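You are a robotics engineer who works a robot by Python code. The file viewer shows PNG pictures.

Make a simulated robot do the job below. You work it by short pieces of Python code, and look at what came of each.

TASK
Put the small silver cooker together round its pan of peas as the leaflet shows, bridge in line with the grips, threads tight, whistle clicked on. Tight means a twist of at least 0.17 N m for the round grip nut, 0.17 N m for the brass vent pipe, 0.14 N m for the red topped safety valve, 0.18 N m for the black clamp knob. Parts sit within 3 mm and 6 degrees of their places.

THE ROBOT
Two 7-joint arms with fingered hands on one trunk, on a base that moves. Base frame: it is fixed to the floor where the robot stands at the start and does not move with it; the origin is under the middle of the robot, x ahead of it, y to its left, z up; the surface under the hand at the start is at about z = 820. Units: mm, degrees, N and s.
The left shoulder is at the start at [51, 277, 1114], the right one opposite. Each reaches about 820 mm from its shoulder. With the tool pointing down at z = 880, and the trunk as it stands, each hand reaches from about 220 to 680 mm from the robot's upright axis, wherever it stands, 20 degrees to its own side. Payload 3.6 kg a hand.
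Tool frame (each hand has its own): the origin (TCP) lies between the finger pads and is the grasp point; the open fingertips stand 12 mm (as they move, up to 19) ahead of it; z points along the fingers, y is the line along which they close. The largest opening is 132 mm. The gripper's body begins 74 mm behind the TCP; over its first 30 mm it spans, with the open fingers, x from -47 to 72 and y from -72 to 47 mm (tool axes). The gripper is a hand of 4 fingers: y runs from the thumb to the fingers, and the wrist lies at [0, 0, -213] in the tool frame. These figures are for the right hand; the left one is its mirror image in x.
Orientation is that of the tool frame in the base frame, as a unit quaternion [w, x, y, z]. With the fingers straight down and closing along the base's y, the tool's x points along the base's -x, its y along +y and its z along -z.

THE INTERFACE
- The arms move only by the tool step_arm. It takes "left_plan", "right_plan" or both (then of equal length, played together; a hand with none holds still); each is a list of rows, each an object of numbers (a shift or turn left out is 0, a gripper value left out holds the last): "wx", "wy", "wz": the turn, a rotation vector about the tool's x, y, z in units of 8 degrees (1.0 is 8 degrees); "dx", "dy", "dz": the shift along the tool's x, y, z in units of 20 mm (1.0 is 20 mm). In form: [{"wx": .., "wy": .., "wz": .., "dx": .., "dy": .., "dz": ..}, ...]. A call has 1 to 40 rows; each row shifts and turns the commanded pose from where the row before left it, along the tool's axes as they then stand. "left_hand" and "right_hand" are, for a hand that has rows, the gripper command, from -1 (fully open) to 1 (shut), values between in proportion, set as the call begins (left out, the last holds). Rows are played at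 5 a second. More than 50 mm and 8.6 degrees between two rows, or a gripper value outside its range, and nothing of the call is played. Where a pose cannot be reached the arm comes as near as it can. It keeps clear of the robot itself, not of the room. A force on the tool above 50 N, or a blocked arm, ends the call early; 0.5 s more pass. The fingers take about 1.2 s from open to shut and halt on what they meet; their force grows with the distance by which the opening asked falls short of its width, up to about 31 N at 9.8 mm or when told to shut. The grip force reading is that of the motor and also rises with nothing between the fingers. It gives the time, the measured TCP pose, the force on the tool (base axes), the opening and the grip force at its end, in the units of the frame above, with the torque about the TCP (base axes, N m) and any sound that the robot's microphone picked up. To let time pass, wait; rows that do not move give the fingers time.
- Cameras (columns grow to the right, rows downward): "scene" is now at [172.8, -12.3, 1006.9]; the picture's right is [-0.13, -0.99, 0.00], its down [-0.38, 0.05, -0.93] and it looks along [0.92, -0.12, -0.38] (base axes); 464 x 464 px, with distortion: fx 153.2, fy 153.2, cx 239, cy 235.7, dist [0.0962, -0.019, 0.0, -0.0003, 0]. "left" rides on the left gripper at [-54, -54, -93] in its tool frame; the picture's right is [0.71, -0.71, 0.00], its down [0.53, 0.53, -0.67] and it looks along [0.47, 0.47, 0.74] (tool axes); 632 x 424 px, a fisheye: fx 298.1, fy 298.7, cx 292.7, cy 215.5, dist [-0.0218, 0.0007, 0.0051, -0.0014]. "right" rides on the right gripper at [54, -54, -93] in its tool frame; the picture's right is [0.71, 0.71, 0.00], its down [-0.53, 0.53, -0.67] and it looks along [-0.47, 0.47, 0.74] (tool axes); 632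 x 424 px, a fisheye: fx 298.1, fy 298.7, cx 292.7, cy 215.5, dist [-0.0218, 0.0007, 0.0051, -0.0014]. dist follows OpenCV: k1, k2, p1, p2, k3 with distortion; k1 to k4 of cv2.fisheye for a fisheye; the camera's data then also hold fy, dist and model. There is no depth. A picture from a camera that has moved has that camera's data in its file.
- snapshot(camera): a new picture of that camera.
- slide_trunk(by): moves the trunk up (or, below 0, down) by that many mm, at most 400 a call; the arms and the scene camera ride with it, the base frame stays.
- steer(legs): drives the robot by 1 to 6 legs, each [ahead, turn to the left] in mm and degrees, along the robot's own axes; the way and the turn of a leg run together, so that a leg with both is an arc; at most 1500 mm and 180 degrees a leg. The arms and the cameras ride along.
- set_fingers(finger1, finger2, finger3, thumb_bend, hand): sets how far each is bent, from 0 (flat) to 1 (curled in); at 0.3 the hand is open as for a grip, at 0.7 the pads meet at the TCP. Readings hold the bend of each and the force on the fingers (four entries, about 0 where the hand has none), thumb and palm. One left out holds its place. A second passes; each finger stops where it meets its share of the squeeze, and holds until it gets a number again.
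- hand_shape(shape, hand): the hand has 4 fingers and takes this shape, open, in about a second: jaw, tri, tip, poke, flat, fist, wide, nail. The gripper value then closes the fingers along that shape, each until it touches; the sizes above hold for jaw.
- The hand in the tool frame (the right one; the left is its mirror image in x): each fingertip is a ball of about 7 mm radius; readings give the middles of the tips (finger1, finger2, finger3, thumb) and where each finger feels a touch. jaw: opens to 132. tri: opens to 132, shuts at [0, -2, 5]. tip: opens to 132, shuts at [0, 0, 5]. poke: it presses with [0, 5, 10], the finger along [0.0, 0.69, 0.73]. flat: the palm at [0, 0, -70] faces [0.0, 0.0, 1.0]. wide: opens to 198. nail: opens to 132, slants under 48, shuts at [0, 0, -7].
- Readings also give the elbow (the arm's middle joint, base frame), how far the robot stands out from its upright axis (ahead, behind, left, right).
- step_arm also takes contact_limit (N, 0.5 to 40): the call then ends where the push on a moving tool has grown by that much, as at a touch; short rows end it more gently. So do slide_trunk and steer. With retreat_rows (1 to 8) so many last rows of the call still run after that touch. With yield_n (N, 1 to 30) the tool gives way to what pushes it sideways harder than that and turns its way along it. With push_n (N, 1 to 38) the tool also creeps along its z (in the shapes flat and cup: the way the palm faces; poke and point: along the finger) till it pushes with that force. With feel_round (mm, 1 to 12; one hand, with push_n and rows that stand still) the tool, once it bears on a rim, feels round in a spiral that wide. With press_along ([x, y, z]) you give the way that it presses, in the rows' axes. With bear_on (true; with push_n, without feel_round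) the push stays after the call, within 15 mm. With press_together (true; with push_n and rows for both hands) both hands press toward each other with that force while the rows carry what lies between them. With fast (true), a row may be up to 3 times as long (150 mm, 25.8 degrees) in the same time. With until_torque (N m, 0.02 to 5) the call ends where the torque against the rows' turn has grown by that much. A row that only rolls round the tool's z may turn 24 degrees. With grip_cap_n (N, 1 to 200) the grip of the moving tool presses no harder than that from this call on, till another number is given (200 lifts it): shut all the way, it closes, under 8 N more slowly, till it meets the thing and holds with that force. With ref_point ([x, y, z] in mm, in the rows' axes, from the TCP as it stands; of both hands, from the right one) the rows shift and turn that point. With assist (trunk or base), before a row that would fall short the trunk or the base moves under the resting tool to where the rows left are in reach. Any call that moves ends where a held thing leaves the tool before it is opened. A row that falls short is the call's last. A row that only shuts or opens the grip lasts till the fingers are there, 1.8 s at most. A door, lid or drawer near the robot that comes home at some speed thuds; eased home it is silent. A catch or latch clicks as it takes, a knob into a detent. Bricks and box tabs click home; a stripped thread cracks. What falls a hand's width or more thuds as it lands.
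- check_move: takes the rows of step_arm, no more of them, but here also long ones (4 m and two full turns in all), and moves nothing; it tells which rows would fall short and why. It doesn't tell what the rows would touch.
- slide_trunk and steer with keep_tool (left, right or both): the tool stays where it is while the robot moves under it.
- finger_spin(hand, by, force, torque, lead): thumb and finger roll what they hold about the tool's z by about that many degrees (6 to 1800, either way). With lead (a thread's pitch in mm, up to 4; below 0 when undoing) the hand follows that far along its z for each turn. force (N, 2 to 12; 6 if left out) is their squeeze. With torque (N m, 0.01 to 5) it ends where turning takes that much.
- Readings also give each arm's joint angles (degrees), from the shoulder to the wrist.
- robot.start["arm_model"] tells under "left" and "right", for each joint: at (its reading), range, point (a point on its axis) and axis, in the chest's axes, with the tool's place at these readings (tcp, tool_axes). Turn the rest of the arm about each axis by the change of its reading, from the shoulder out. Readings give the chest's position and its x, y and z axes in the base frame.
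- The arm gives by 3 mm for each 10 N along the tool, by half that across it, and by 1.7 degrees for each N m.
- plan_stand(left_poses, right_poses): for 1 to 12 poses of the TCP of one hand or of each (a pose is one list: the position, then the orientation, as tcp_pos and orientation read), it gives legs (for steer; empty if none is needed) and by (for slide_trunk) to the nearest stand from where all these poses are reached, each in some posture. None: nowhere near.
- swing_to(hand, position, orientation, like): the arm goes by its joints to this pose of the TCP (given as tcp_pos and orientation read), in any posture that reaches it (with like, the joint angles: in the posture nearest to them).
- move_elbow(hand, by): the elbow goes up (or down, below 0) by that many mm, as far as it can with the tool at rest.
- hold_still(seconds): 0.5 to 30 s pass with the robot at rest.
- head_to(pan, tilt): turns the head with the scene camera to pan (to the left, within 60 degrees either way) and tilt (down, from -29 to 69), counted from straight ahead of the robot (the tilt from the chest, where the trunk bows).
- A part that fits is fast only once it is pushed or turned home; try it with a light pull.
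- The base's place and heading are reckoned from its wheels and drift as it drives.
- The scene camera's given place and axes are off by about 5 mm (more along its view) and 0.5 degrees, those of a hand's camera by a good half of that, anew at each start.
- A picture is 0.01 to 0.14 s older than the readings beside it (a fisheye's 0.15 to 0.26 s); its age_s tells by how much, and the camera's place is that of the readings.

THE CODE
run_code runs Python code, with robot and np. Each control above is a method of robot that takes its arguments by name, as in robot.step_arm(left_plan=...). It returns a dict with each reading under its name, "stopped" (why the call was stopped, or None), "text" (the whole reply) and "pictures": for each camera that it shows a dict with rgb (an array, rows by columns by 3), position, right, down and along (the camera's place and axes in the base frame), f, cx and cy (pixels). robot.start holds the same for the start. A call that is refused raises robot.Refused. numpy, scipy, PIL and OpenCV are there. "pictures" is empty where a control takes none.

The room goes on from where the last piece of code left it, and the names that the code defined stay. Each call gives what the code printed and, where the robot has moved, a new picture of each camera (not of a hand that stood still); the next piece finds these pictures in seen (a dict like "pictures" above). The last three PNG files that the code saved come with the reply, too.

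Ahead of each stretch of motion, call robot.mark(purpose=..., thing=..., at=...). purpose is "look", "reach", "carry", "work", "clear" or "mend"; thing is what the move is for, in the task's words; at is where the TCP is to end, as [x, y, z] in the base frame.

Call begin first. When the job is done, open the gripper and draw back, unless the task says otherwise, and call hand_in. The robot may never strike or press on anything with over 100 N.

Request:
begin()

```text
The code runs in /workdir/runs/start0.
time_s: 0.0
left_tcp_pos: [392.6, 273.5, 1089.9]
left_orientation: [-0.001, 0.0, 1.0, 0.0]
left_force: [-1.0, -0.3, 0.1]
left_torque: [0.03, 0.02, 0.01]
left_width: 131.8
left_grip_force: 0.0
left_shape: jaw
left_bend: [0.3, 0.3, 0.3, 0.3]
left_finger forces: [0.0, 0.0, 0.0, 0.0, 0.0, 0.1]
left_fingertips: [[-72.7, -0.3, 5.1], [0.4, 73.5, 4.9], [72.9, 0.0, 4.3], [-0.4, -72.8, 4.9]]
left_joint angles: [84.1, 68.4, -41.6, 110.6, -70.1, 115.2, -23.2]
left_elbow: [266.2, 495.8, 1171.0]
right_tcp_pos: [402.1, -121.7, 1190.1]
right_orientation: [-0.001, 0.001, 1.0, 0.0]
right_force: [-0.2, -0.5, -0.9]
right_torque: [0.01, -0.02, 0.05]
right_width: 131.9
right_grip_force: 0.0
right_shape: jaw
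right_bend: [0.3, 0.3, 0.3, 0.3]
right_finger forces: [0.0, 0.0, 0.0, 0.0, 0.1, 0.1]
right_fingertips: [[71.6, -0.7, 4.9], [0.0, 71.8, 4.5], [-72.0, -0.5, 5.2], [-0.3, -73.3, 5.0]]
right_joint angles: [113.1, 46.4, -57.0, 87.4, 117.1, -115.2, -14.1]
right_elbow: [313.5, -362.3, 1270.3]
trunk travel left (down, up): [-375.0, 301.0]
robot x, y, heading: [2.5, -2.2, -0.1]
stands out: [481.0, 253.0, 571.0, 433.0]
chest position: [12.0, 1.0, 1098.4]
chest axes: [[0.9987, 0.0001, -0.0502], [-0.0001, 1.0, 0.0], [0.0502, 0.0, 0.9987]]
head pan, tilt: [-7.4, 22.3]
at 0 s; pictures: scene, right, left
```

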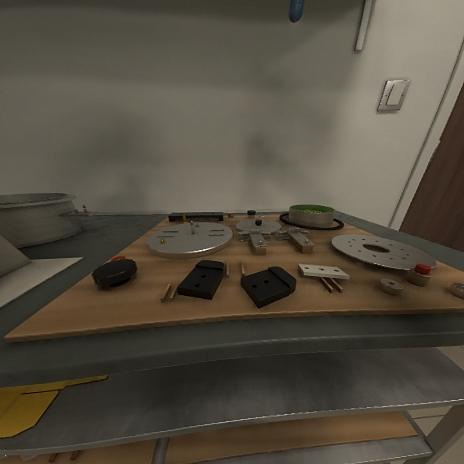

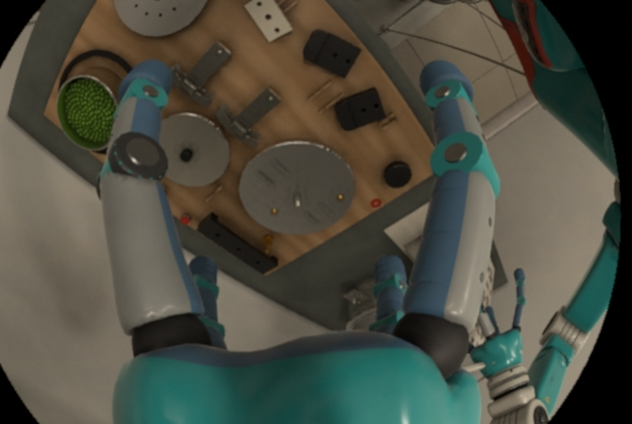

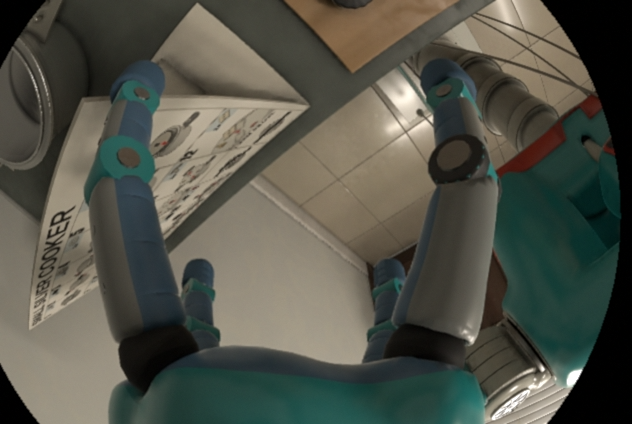

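```python
import cv2, numpy as np, os, json
from PIL import Image
S=robot.start
print(S.keys())
for k,v in S['pictures'].items():
    print(k,{a:(b if a!='rgb' else b.shape) for a,b in v.items()})
    Image.fromarray(v['rgb']).resize((v['rgb'].shape[1]*3,v['rgb'].shape[0]*3),Image.LANCZOS).save(f's_{k}.png')
print(json.dumps(S['arm_model'],default=lambda o:np.array(o).tolist()))
print(os.getcwd(), os.listdir('.'))
```

```text
dict_keys(['stopped', 'text', 'time_s', 'left_tcp_pos', 'left_orientation', 'left_force', 'left_torque', 'left_width', 'left_grip_force', 'left_shape', 'left_bend', 'left_finger forces', 'left_fingertips', 'left_joint angles', 'left_elbow', 'right_tcp_pos', 'right_orientation', 'right_force', 'right_torque', 'right_width', 'right_grip_force', 'right_shape', 'right_bend', 'right_finger forces', 'right_fingertips', 'right_joint angles', 'right_elbow', 'trunk travel left (down, up)', 'robot x, y, heading', 'stands out', 'chest position', 'chest axes', 'head pan, tilt', 'pictures', 'arm_model'])
scene {'position': array([ 172.8,  -12.3, 1006.9]), 'right': array([-1.286e-01, -9.917e-01,  1.000e-04]), 'down': array([-0.3765,  0.0487, -0.9251]), 'along': array([ 0.9174, -0.119 , -0.3797]), 'f': 153.2, 'cx': 239.0, 'cy': 235.7, 'fy': 153.2, 'dist': array([ 0.0962, -0.019 ,  0.    , -0.0003,  0.    ]), 'model': 'radial', 'age_s': 0.03, 'rgb': (464, 464, 3)}
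right {'position': array([ 346.4, -174.1, 1282.5]), 'right': array([-7.073e-01,  7.069e-01,  6.000e-04]), 'down': array([0.5265, 0.5263, 0.6677]), 'along': array([ 0.4718,  0.4726, -0.7444]), 'f': 298.1, 'cx': 292.7, 'cy': 215.5, 'fy': 298.7, 'dist': array([-0.0218,  0.0007,  0.0051, -0.0014]), 'model': 'fisheye', 'age_s': 0.252, 'rgb': (424, 632, 3)}
left {'position': array([ 446.7,  220.7, 1181.3]), 'right': array([-0.7069, -0.7073,  0.0028]), 'down': array([-0.5252,  0.5276,  0.6677]), 'along': array([-0.4737,  0.4705, -0.7445]), 'f': 298.1, 'cx': 292.7, 'cy': 215.5, 'fy': 298.7, 'dist': array([-0.0218,  0.0007,  0.0051, -0.0014]), 'model': 'fisheye', 'age_s': 0.19, 'rgb': (424, 632, 3)}
{"left": {"at": [84.07, 68.43, -41.57, 110.65, -70.11, 115.21, -23.16], "range": [[-66.0, 170.0], [-23.0, 147.0], [-147.0, 147.0], [2.0, 144.0], [-164.0, 164.0], [-115.0, 115.0], [-172.0, 172.0]], "point": [[18.9, 214.6, 1.5], [38.9, 277.3, 18.7], [97.2, 348.8, 34.6], [250.4, 498.1, 87.2], [304.2, 436.1, 138.2], [369.6, 273.3, 225.0], [372.4, 273.2, 170.1]], "axis": [[0.0003, -0.9553, -0.2955], [0.1024, -0.294, 0.9503], [-0.6225, -0.7641, -0.1693], [0.5125, -0.2345, -0.826], [-0.334, 0.8318, -0.4434], [0.9182, 0.3933, 0.0462], [-0.0502, 0.0001, 0.9987]], "slides": [false, false, false, false, false, false, false], "tcp": [380.3, 273.2, 12.4], "tool_axes": [[-0.9987, -0.0001, -0.0502], [-0.0001, 1.0, -0.0001], [0.0502, -0.0001, -0.9987]]}, "right": {"at": [113.12, 46.35, -57.02, 87.36, 117.1, -115.22, -14.09], "range": [[-66.0, 170.0], [-23.0, 147.0], [-147.0, 147.0], [2.0, 144.0], [-164.0, 164.0], [-115.0, 115.0], [-172.0, 172.0]], "point": [[18.9, -214.6, 1.5], [37.4, -274.4, 28.2], [112.5, -308.5, 72.4], [292.5, -361.9, 187.7], [334.0, -292.8, 241.1], [372.9, -121.0, 326.6], [375.7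, -121.0, 271.7]], "axis": [[-0.0003, -0.9553, 0.2955], [0.3935, -0.2718, -0.8783], [0.8027, -0.3642, 0.4723], [-0.574, -0.2569, 0.7775], [0.1987, 0.8775, 0.4366], [0.9687, -0.2435, 0.0487], [0.0502, 0.0, -0.9987]], "slides": [false, false, false, false, false, false, false], "tcp": [383.6, -121.0, 114.0], "tool_axes": [[-0.9987, 0.0001, -0.0502], [0.0001, 1.0, 0.0], [0.0502, 0.0, -0.9987]]}}
/workdir/runs/start0 ['now.json', '.link', 's_left.png', '.new', '.mark', '.shown', 's_scene.png', 'printed.txt', 'pics', 's_right.png']
at 0 s; pictures: s_scene.png, s_right.png, s_left.png
```

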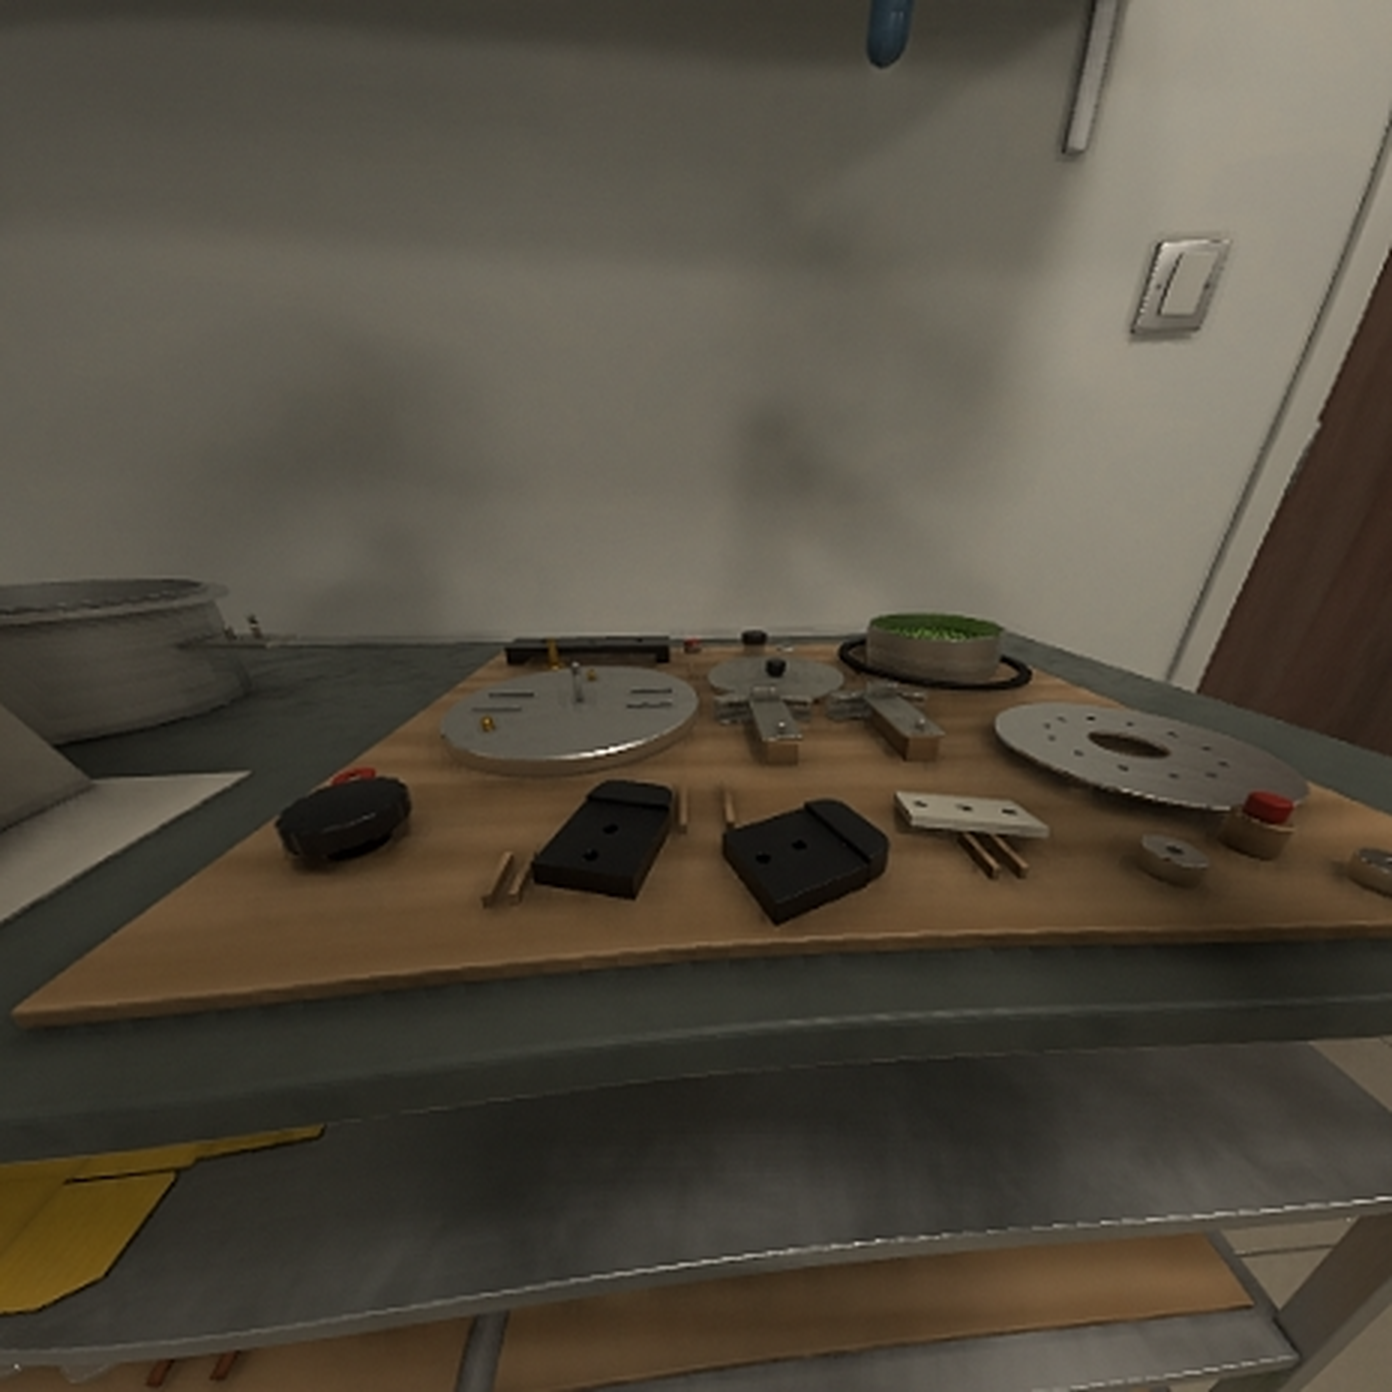

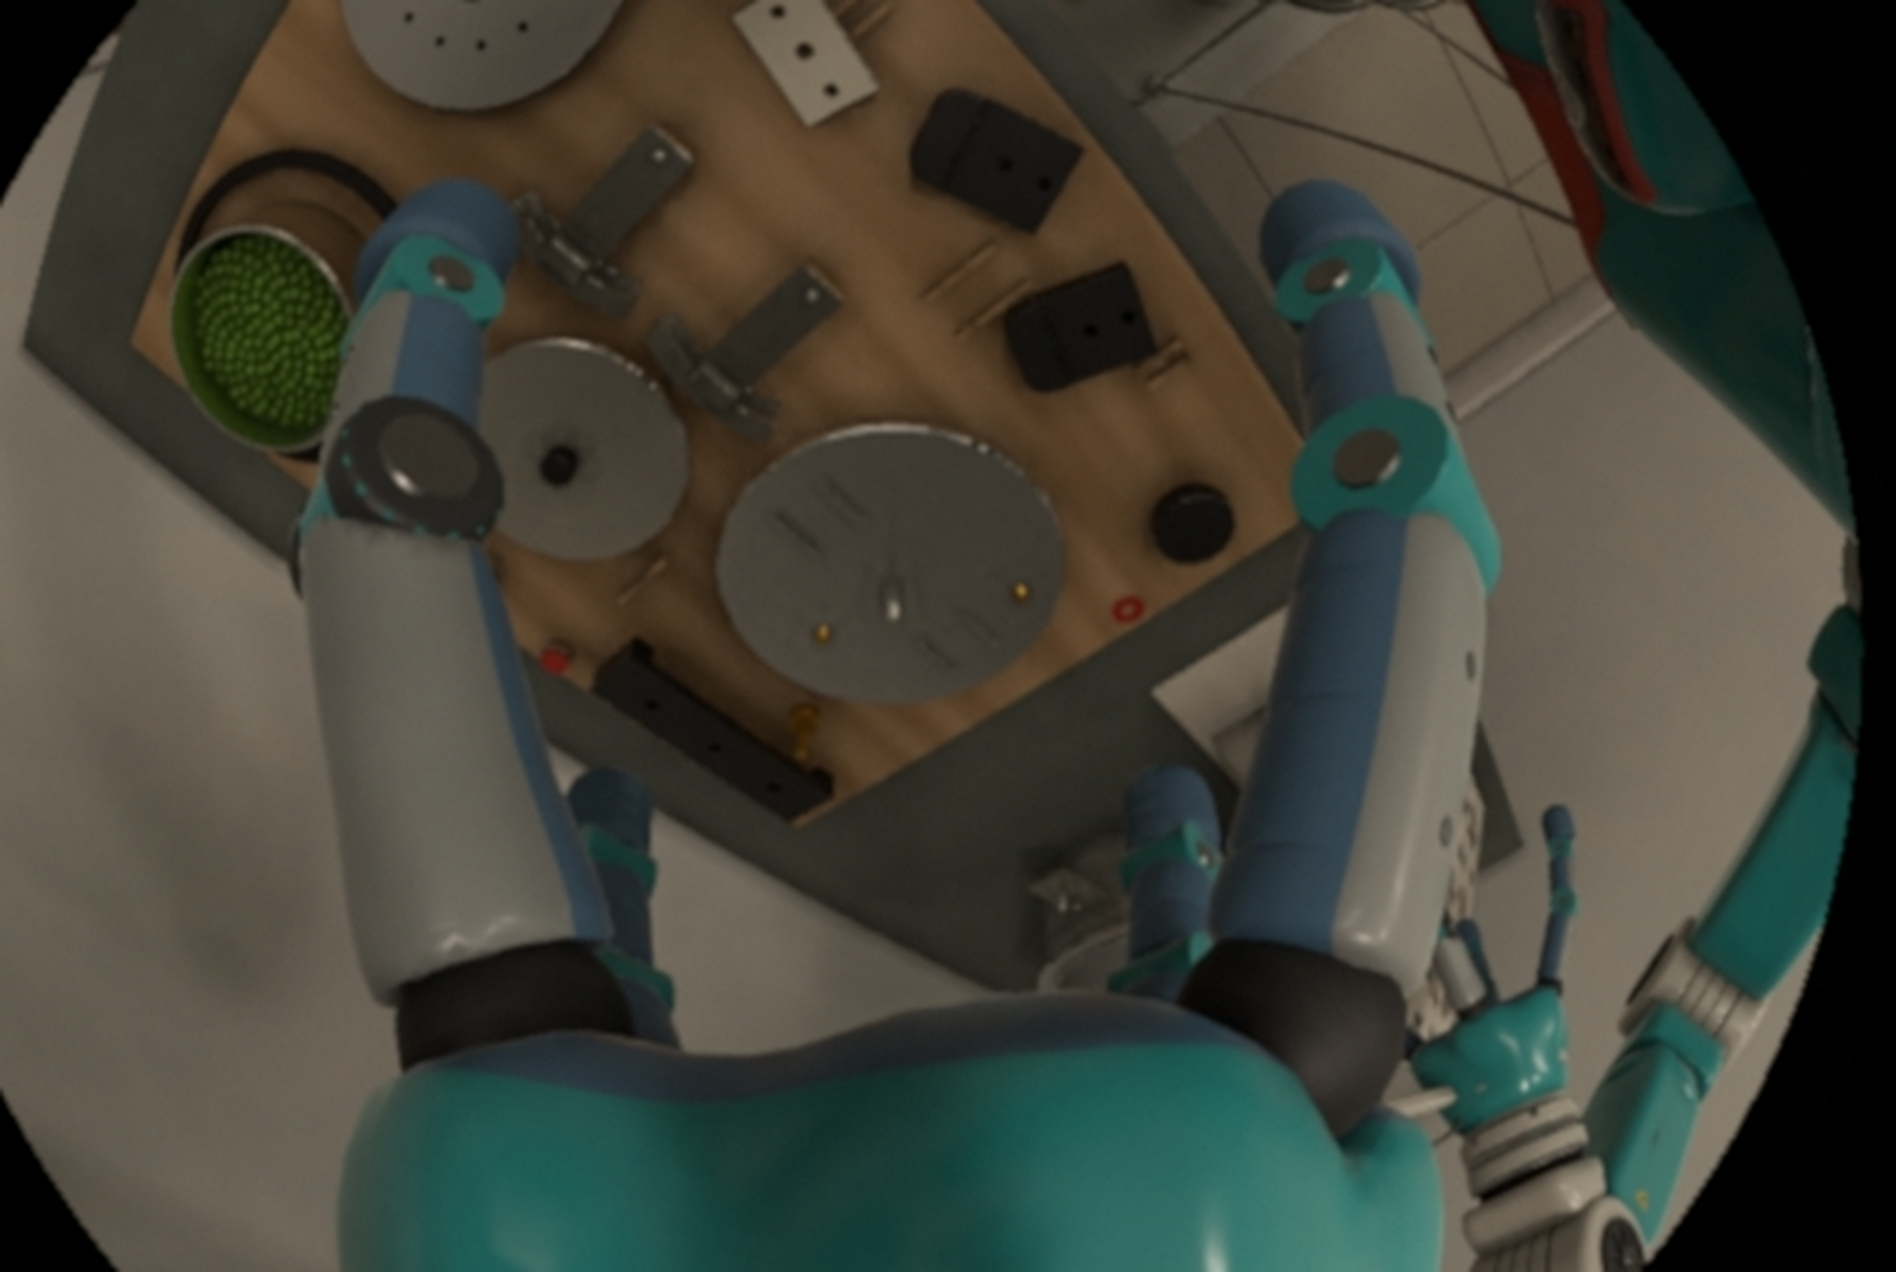

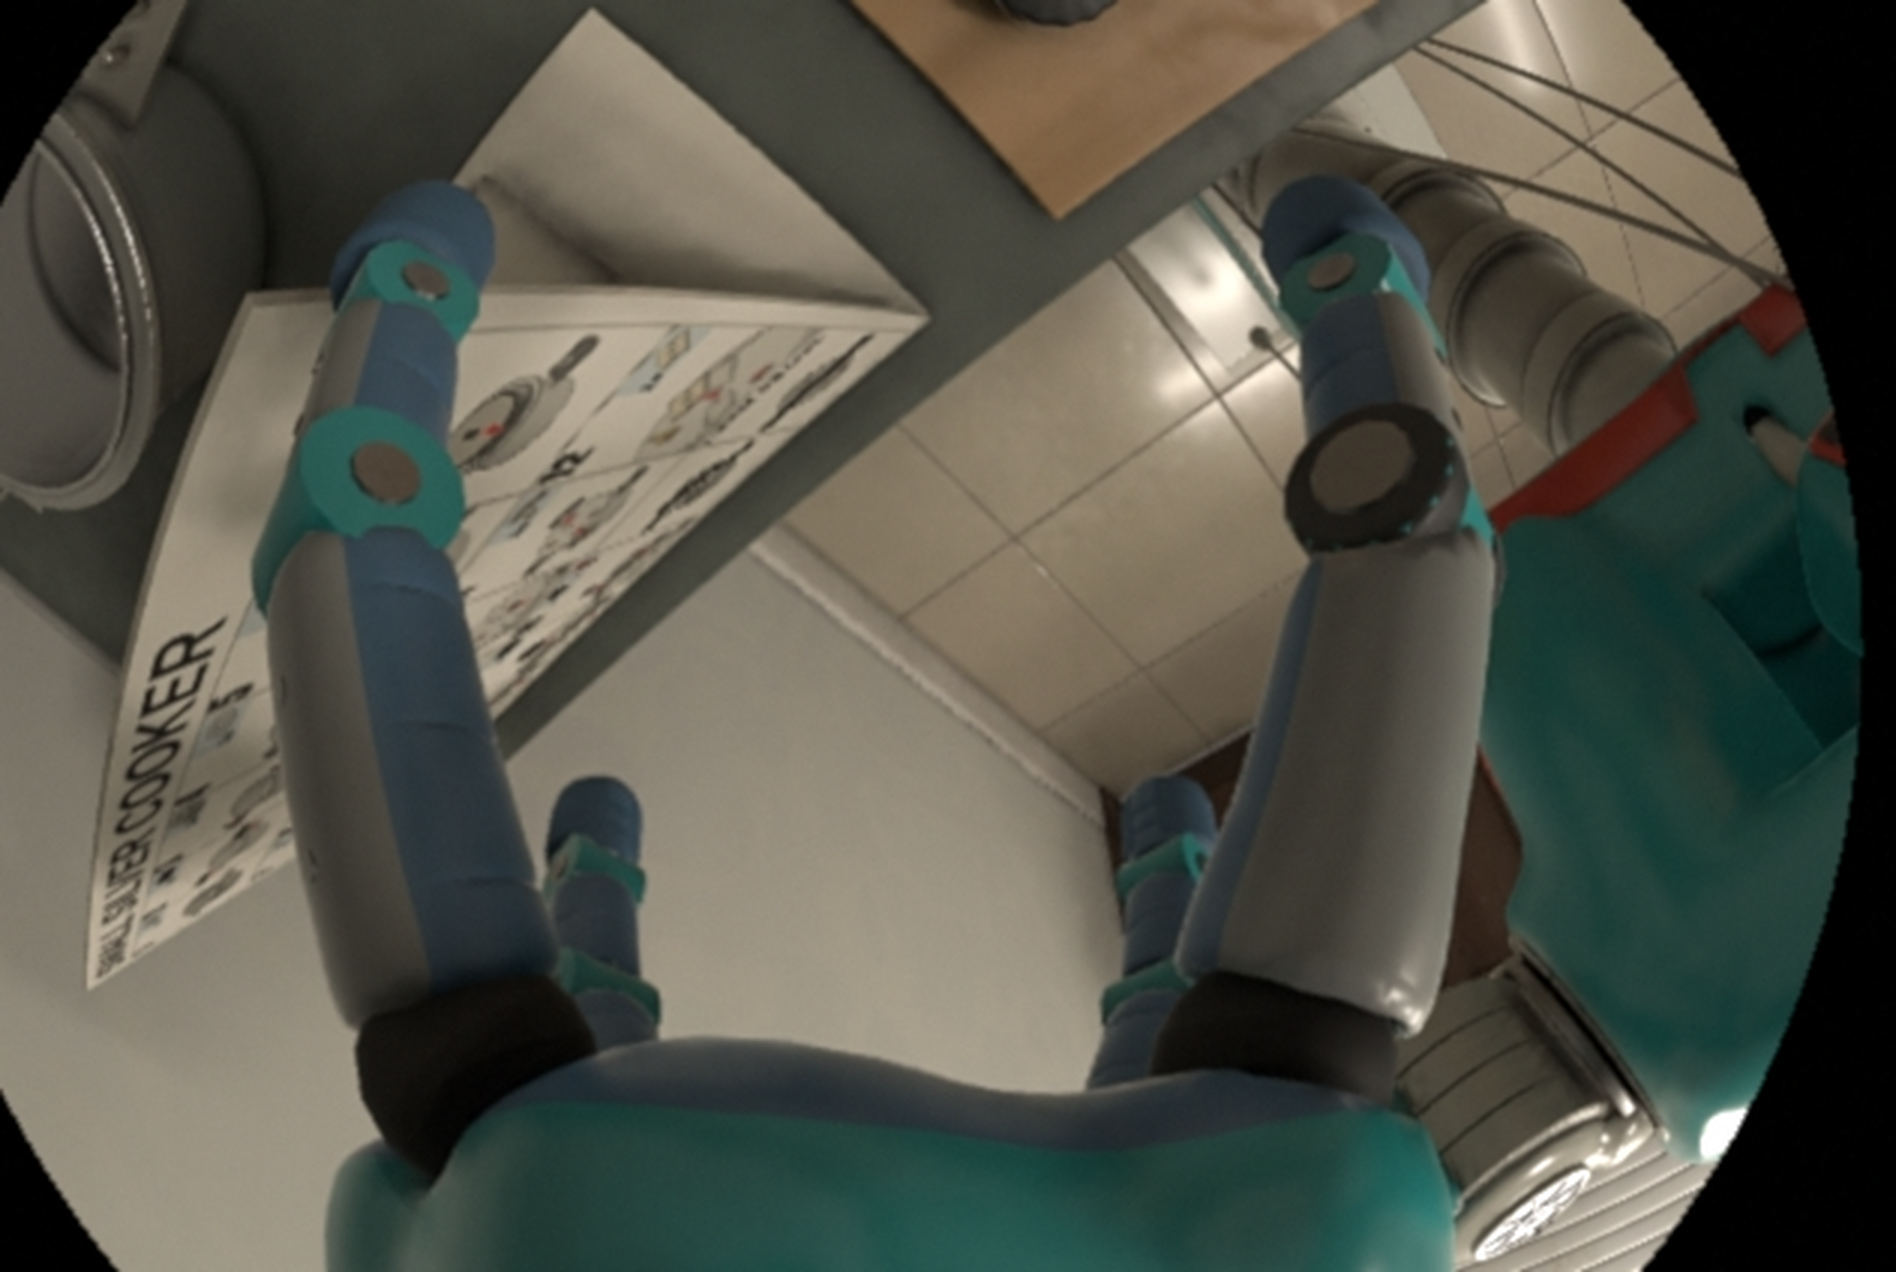

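```python
helpers = r'''
import cv2, numpy as np, os, json, pickle
from PIL import Image, ImageDraw
from scipy.spatial.transform import Rotation as Rot, Slerp
np.set_printoptions(precision=2, suppress=True, linewidth=160)
def A(*x): return np.array(x if len(x)>1 else x[0],float)
def unit(v): v=np.array(v,float); return v/np.linalg.norm(v)
def camR(p):
    R=np.stack([p['right'],p['down'],p['along']],1).astype(float)
    u,s,vt=np.linalg.svd(R); return u@vt
def proj(p,P):
    P=np.array(P,float); sh=P.shape[:-1]; X=(P.reshape(-1,3)-p['position'])@camR(p)
    d=p['dist']
    if p['model']=='fisheye':
        r=np.hypot(X[:,0],X[:,1]); th=np.arctan2(r,X[:,2])
        td=th*(1+d[0]*th**2+d[1]*th**4+d[2]*th**6+d[3]*th**8)
        s=td/np.maximum(r,1e-9); x=X[:,0]*s; y=X[:,1]*s
    else:
        z=np.maximum(X[:,2],1e-6); a=X[:,0]/z; b=X[:,1]/z; r2=a*a+b*b
        k=1+d[0]*r2+d[1]*r2**2+d[4]*r2**3
        x=a*k+2*d[2]*a*b+d[3]*(r2+2*a*a); y=b*k+d[2]*(r2+2*b*b)+2*d[3]*a*b
        bad=r2>4.5; x[bad]=-99; y[bad]=-99
    return np.stack([x*p['f']+p['cx'],y*p['fy']+p['cy']],1).reshape(sh+(2,))
def ray(p,uv):
    uv=np.array(uv,float); sh=uv.shape[:-1]; uv=uv.reshape(-1,2); d=p['dist']
    x=(uv[:,0]-p['cx'])/p['f']; y=(uv[:,1]-p['cy'])/p['fy']
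    if p['model']=='fisheye':
        td=np.hypot(x,y); th=td.copy()
        for i in range(20): th=td/(1+d[0]*th**2+d[1]*th**4+d[2]*th**6+d[3]*th**8)
        s=np.sin(th)/np.maximum(td,1e-9); v=np.stack([x*s,y*s,np.cos(th)],1)
    else:
        a=x.copy(); b=y.copy()
        for i in range(50):
            r2=a*a+b*b; k=1+d[0]*r2+d[1]*r2**2+d[4]*r2**3
            a=(x-2*d[2]*a*b-d[3]*(r2+2*a*a))/k; b=(y-d[2]*(r2+2*b*b)-2*d[3]*a*b)/k
        v=np.stack([a,b,np.ones_like(a)],1); v/=np.linalg.norm(v,axis=1)[:,None]
    return (v@camR(p).T).reshape(sh+(3,))
def onz(p,uv,z):
    r=ray(p,uv); o=np.array(p['position'],float); t=(z-o[2])/r[...,2]
    return o+r*t[...,None]
def tri(obs):
    M=np.zeros((3,3)); b=np.zeros(3)
    for p,uv in obs:
        r=ray(p,uv); Q=np.eye(3)-np.outer(r,r); M+=Q; b+=Q@p['position']
    X=np.linalg.solve(M,b)
    return X,[float(np.round(np.linalg.norm(proj(p,X)-uv),2)) for p,uv in obs]
def sample(p,P,interp=cv2.INTER_CUBIC):
    uv=proj(p,P).astype(np.float32)
    return cv2.remap(p['rgb'],uv[...,0],uv[...,1],interp)
def gain(im,g=1.0,gam=1.0):
    return (255*np.clip((im/255.*g),0,1)**gam).astype(np.uint8)
def ortho(p,z,x0,x1,y0,y1,s=2,name=None,grid=50,g=1.3,gam=0.8,marks=None):
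    # picture: up is +x, left is +y
    xs=x1-(np.arange(int((x1-x0)*s))+.5)/s; ys=y1-(np.arange(int((y1-y0)*s))+.5)/s
    X,Y=np.meshgrid(xs,ys,indexing='ij'); im=gain(sample(p,np.stack([X,Y,np.full_like(X,z)],-1)),g,gam)
    I=Image.fromarray(im); D=ImageDraw.Draw(I,'RGBA')
    if grid:
        for x in np.arange(np.ceil(x0/grid)*grid,x1,grid):
            v=(x1-x)*s; D.line([0,v,I.width,v],fill=(0,255,255,60)); D.text((2,v-11),str(int(x)),fill=(255,255,0))
        for y in np.arange(np.ceil(y0/grid)*grid,y1,grid):
            u=(y1-y)*s; D.line([u,0,u,I.height],fill=(0,255,255,60)); D.text((u+2,2),str(int(y)),fill=(255,255,0))
    for m in (marks or []):
        u=(y1-m[1])*s; v=(x1-m[0])*s; r=(m[2] if len(m)>2 else 0.5)*s
        D.ellipse([u-r,v-r,u+r,v+r],outline=(255,0,255,200))
    if name: I.save(name)
    return I
def crop(p,u0,v0,u1,v1,s=6,name=None,g=1.3,gam=0.8,pts=None,grid=20):
    im=gain(p['rgb'][v0:v1,u0:u1],g,gam); I=Image.fromarray(im).resize(((u1-u0)*s,(v1-v0)*s),Image.BICUBIC); D=ImageDraw.Draw(I,'RGBA')
    if grid:
        for u in range(int(np.ceil(u0/grid)*grid),u1,grid):
            x=(u-u0+.5)*s; D.line([x,0,x,I.height],fill=(0,255,255,40)); D.text((x+2,0),str(u),fill=(255,255,0))
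        for v in range(int(np.ceil(v0/grid)*grid),v1,grid):
            y=(v-v0+.5)*s; D.line([0,y,I.width,y],fill=(0,255,255,40)); D.text((0,y+1),str(v),fill=(255,255,0))
    if pts is not None:
        for q in proj(p,np.array(pts,float).reshape(-1,3)):
            x=(q[0]-u0+.5)*s; y=(q[1]-v0+.5)*s; D.ellipse([x-1.5,y-1.5,x+1.5,y+1.5],fill=(255,0,255,220))
    if name: I.save(name)
    return I
def q2R(q): return Rot.from_quat([q[1],q[2],q[3],q[0]]).as_matrix()
def R2q(R): q=Rot.from_matrix(R).as_quat(); return [float(q[3]),float(q[0]),float(q[1]),float(q[2])]
def Rz(a): return Rot.from_euler('z',a,degrees=True).as_matrix()
def Ry(a): return Rot.from_euler('y',a,degrees=True).as_matrix()
def Rx(a): return Rot.from_euler('x',a,degrees=True).as_matrix()
RD=np.diag([-1.,1,-1])
def down(yaw): return Rz(yaw)@RD
def side(ims,name):
    W=sum(i.width for i in ims); H=max(i.height for i in ims); O=Image.new('RGB',(W,H)); x=0
    for i in ims: O.paste(i,(x,0)); x+=i.width
    O.save(name)
'''
open('helpers.py','w').write(helpers); exec(helpers)
P={}
for k,v in S['pictures'].items(): P['s0_'+k]=v
robot.mark(purpose='look',thing='leaflet')
r=robot.head_to(pan=45,tilt=15)
print(r['text'])
p=r['pictures'].get('scene') or robot.snapshot(camera='scene')['pictures']['scene']
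P['s1']=p
crop(p,0,0,464,464,3,'a.png',grid=0)
ortho(P['s0_right'],825,280,800,-480,220,2,'b.png')
```

```text
time_s: 1.6
left_tcp_pos: [393.2, 273.6, 1089.4]
left_orientation: [-0.001, 0.0, 1.0, 0.0]
left_force: [1.0, 0.3, 1.5]
left_torque: [0.01, 0.03, 0.0]
left_width: 131.8
left_grip_force: 0.0
left_shape: jaw
left_bend: [0.3, 0.3, 0.3, 0.3]
left_finger forces: [0.0, 0.1, 0.0, 0.0, 0.0, 0.0]
left_fingertips: [[-72.7, -0.3, 5.1], [0.4, 73.5, 4.9], [72.9, 0.0, 4.3], [-0.4, -72.8, 4.9]]
left_joint angles: [83.9, 68.5, -41.6, 110.7, -70.2, 115.1, -23.2]
left_elbow: [266.2, 495.8, 1171.0]
right_tcp_pos: [402.2, -121.5, 1189.7]
right_orientation: [-0.001, 0.001, 1.0, 0.0]
right_force: [0.1, 0.0, 0.5]
right_torque: [0.0, 0.02, -0.02]
right_width: 131.9
right_grip_force: 0.1
right_shape: jaw
right_bend: [0.3, 0.3, 0.3, 0.3]
right_finger forces: [0.1, 0.1, 0.0, 0.1, 0.1, 0.0]
right_fingertips: [[71.6, -0.7, 4.9], [0.0, 71.8, 4.5], [-72.0, -0.5, 5.2], [-0.3, -73.3, 5.0]]
right_joint angles: [113.1, 46.3, -57.0, 87.3, 117.1, -115.2, -14.1]
right_elbow: [313.4, -361.8, 1270.8]
trunk travel left (down, up): [-375.0, 301.0]
robot x, y, heading: [2.5, -2.2, -0.1]
stands out: [482.0, 253.0, 571.0, 433.0]
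chest position: [12.0, 1.0, 1098.4]
chest axes: [[0.9987, 0.0001, -0.0502], [-0.0001, 1.0, 0.0], [0.0502, 0.0, 0.9987]]
head pan, tilt: [45.0, 15.1]
at 2 s; pictures: scene, a.png, b.png
```

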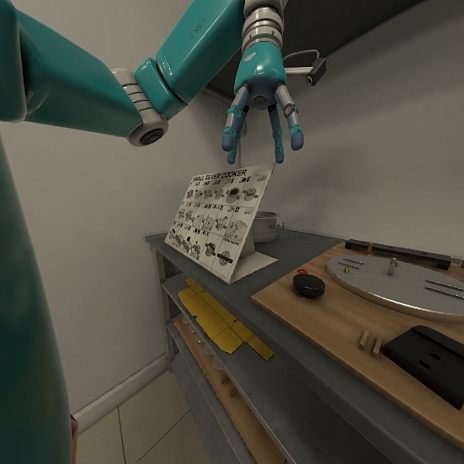

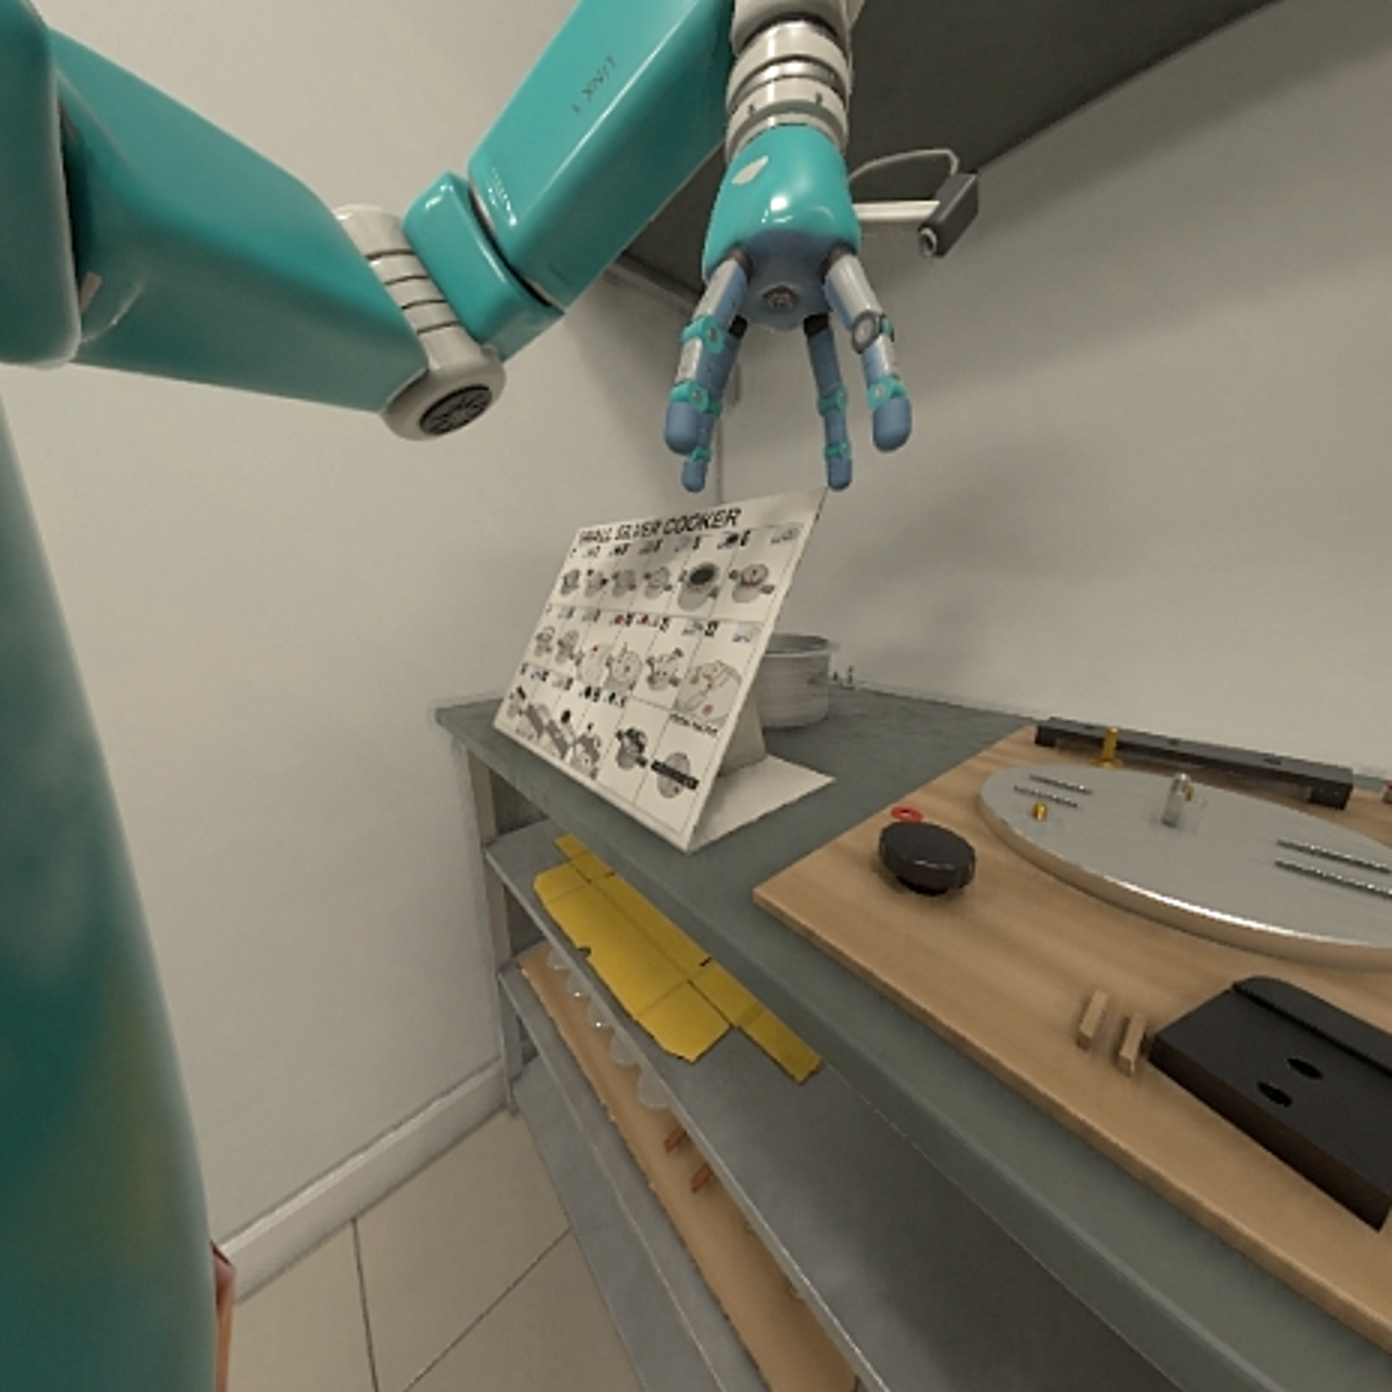

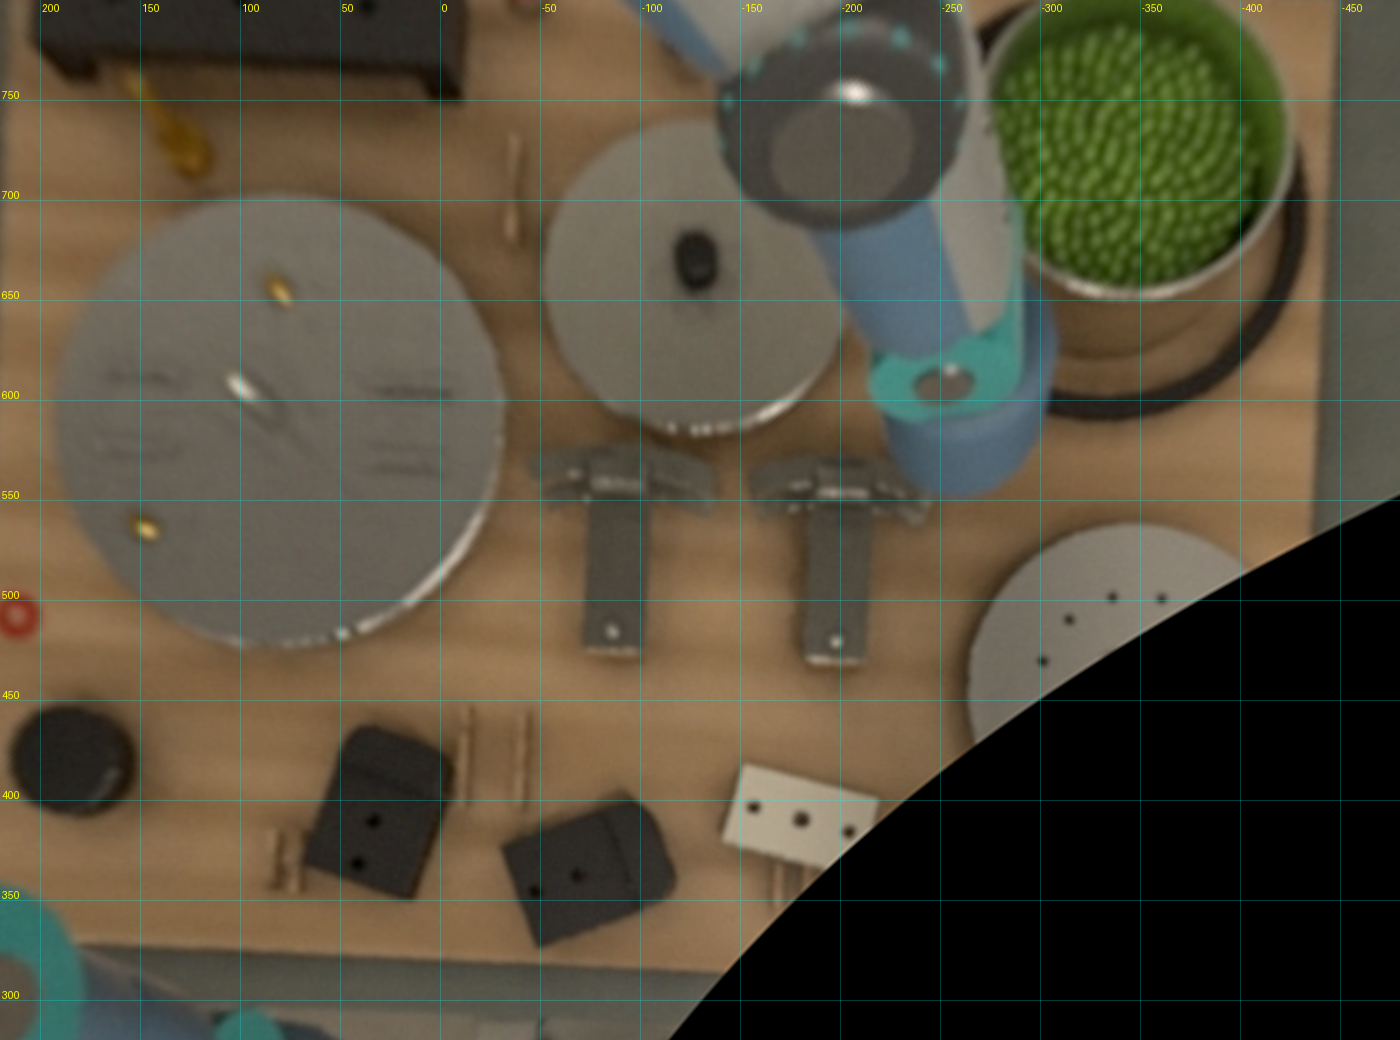

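```python
def u3(a,b): return A((a+.5)/3-.5,(b+.5)/3-.5)
L0=P['s0_left']; s1=P['s1']; s0=P['s0_scene']; R0=P['s0_right']
for n,a,b in [('br',(930,318),(688,852)),('tr',(245,293),(828,487)),('tl',(89,990),(578,528)),('base',(592,8),(835,779)),('boardcorner',(1058,220),(753,891))]:
    print(n,tri([(L0,u3(*a)),(s1,u3(*b))]))
print('bl',onz(s1,u3(495,725),820))
for n,a,b in [('lidstudtop',(893,610),(576,665)),('brass1',(1021,592),(488,720)),('brass2',(822,633),(591,674)),('gripholeA',(1090,330),(611,829)),('gripholeA2',(1129,317),(591,854)),('gripholeB',(1005,164),(799,845)),('gripholeB2',(1046,183),(763,858)),('white mid',(805,50),(965,807)),('boardfarleft',(795,826),(503,650))]:
    print(n,tri([(R0,u3(*a)),(s0,u3(*b))]))
# hood edge
for uv in [(600,250),(700,300),(980,165),(1260,0)]:
    print(uv, ray(s1,u3(*uv)))
print(s1['position'])
crop(s1,150,150,300,300,8,'a.png',grid=0)
```

```text
br (array([339.42, 296.47, 831.42]), [2.26, 1.32])
tr (array([ 486.43,  290.45, 1089.75]), [4.89, 0.8])
tl (array([ 494.37,  685.7 , 1088.14]), [0.77, 0.3])
base (array([526.48, 289.13, 831.72]), [2.39, 1.02])
boardcorner (array([336.23, 230.39, 835.01]), [1.31, 0.89])
bl [375.02 749.84 820.  ]
lidstudtop (array([569.37,  60.06, 889.67]), [0.3, 0.21])
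brass1 (array([519.83, 119.83, 863.21]), [0.46, 0.41])
brass2 (array([628.91,  57.9 , 862.37]), [0.46, 0.3])
gripholeA (array([386.6 ,  19.56, 851.45]), [0.86, 0.84])
gripholeA2 (array([366.18,  27.12, 852.63]), [0.75, 0.79])
gripholeB (array([360.14, -76.77, 852.16]), [1.22, 1.24])
gripholeB2 (array([351.99, -56.4 , 852.74]), [1.04, 1.08])
white mid (array([ 385.7 , -182.23,  850.02]), [1.65, 1.7])
boardfarleft (array([813.87, 195.02, 841.31]), [0.46, 0.32])
(600, 250) [0.49 0.74 0.46]
(700, 300) [0.62 0.66 0.42]
(980, 165) [0.8  0.33 0.5 ]
(1260, 0) [0.84 0.09 0.53]
[ 146.    68.5 1019. ]
at 2 s; pictures: a.png
```

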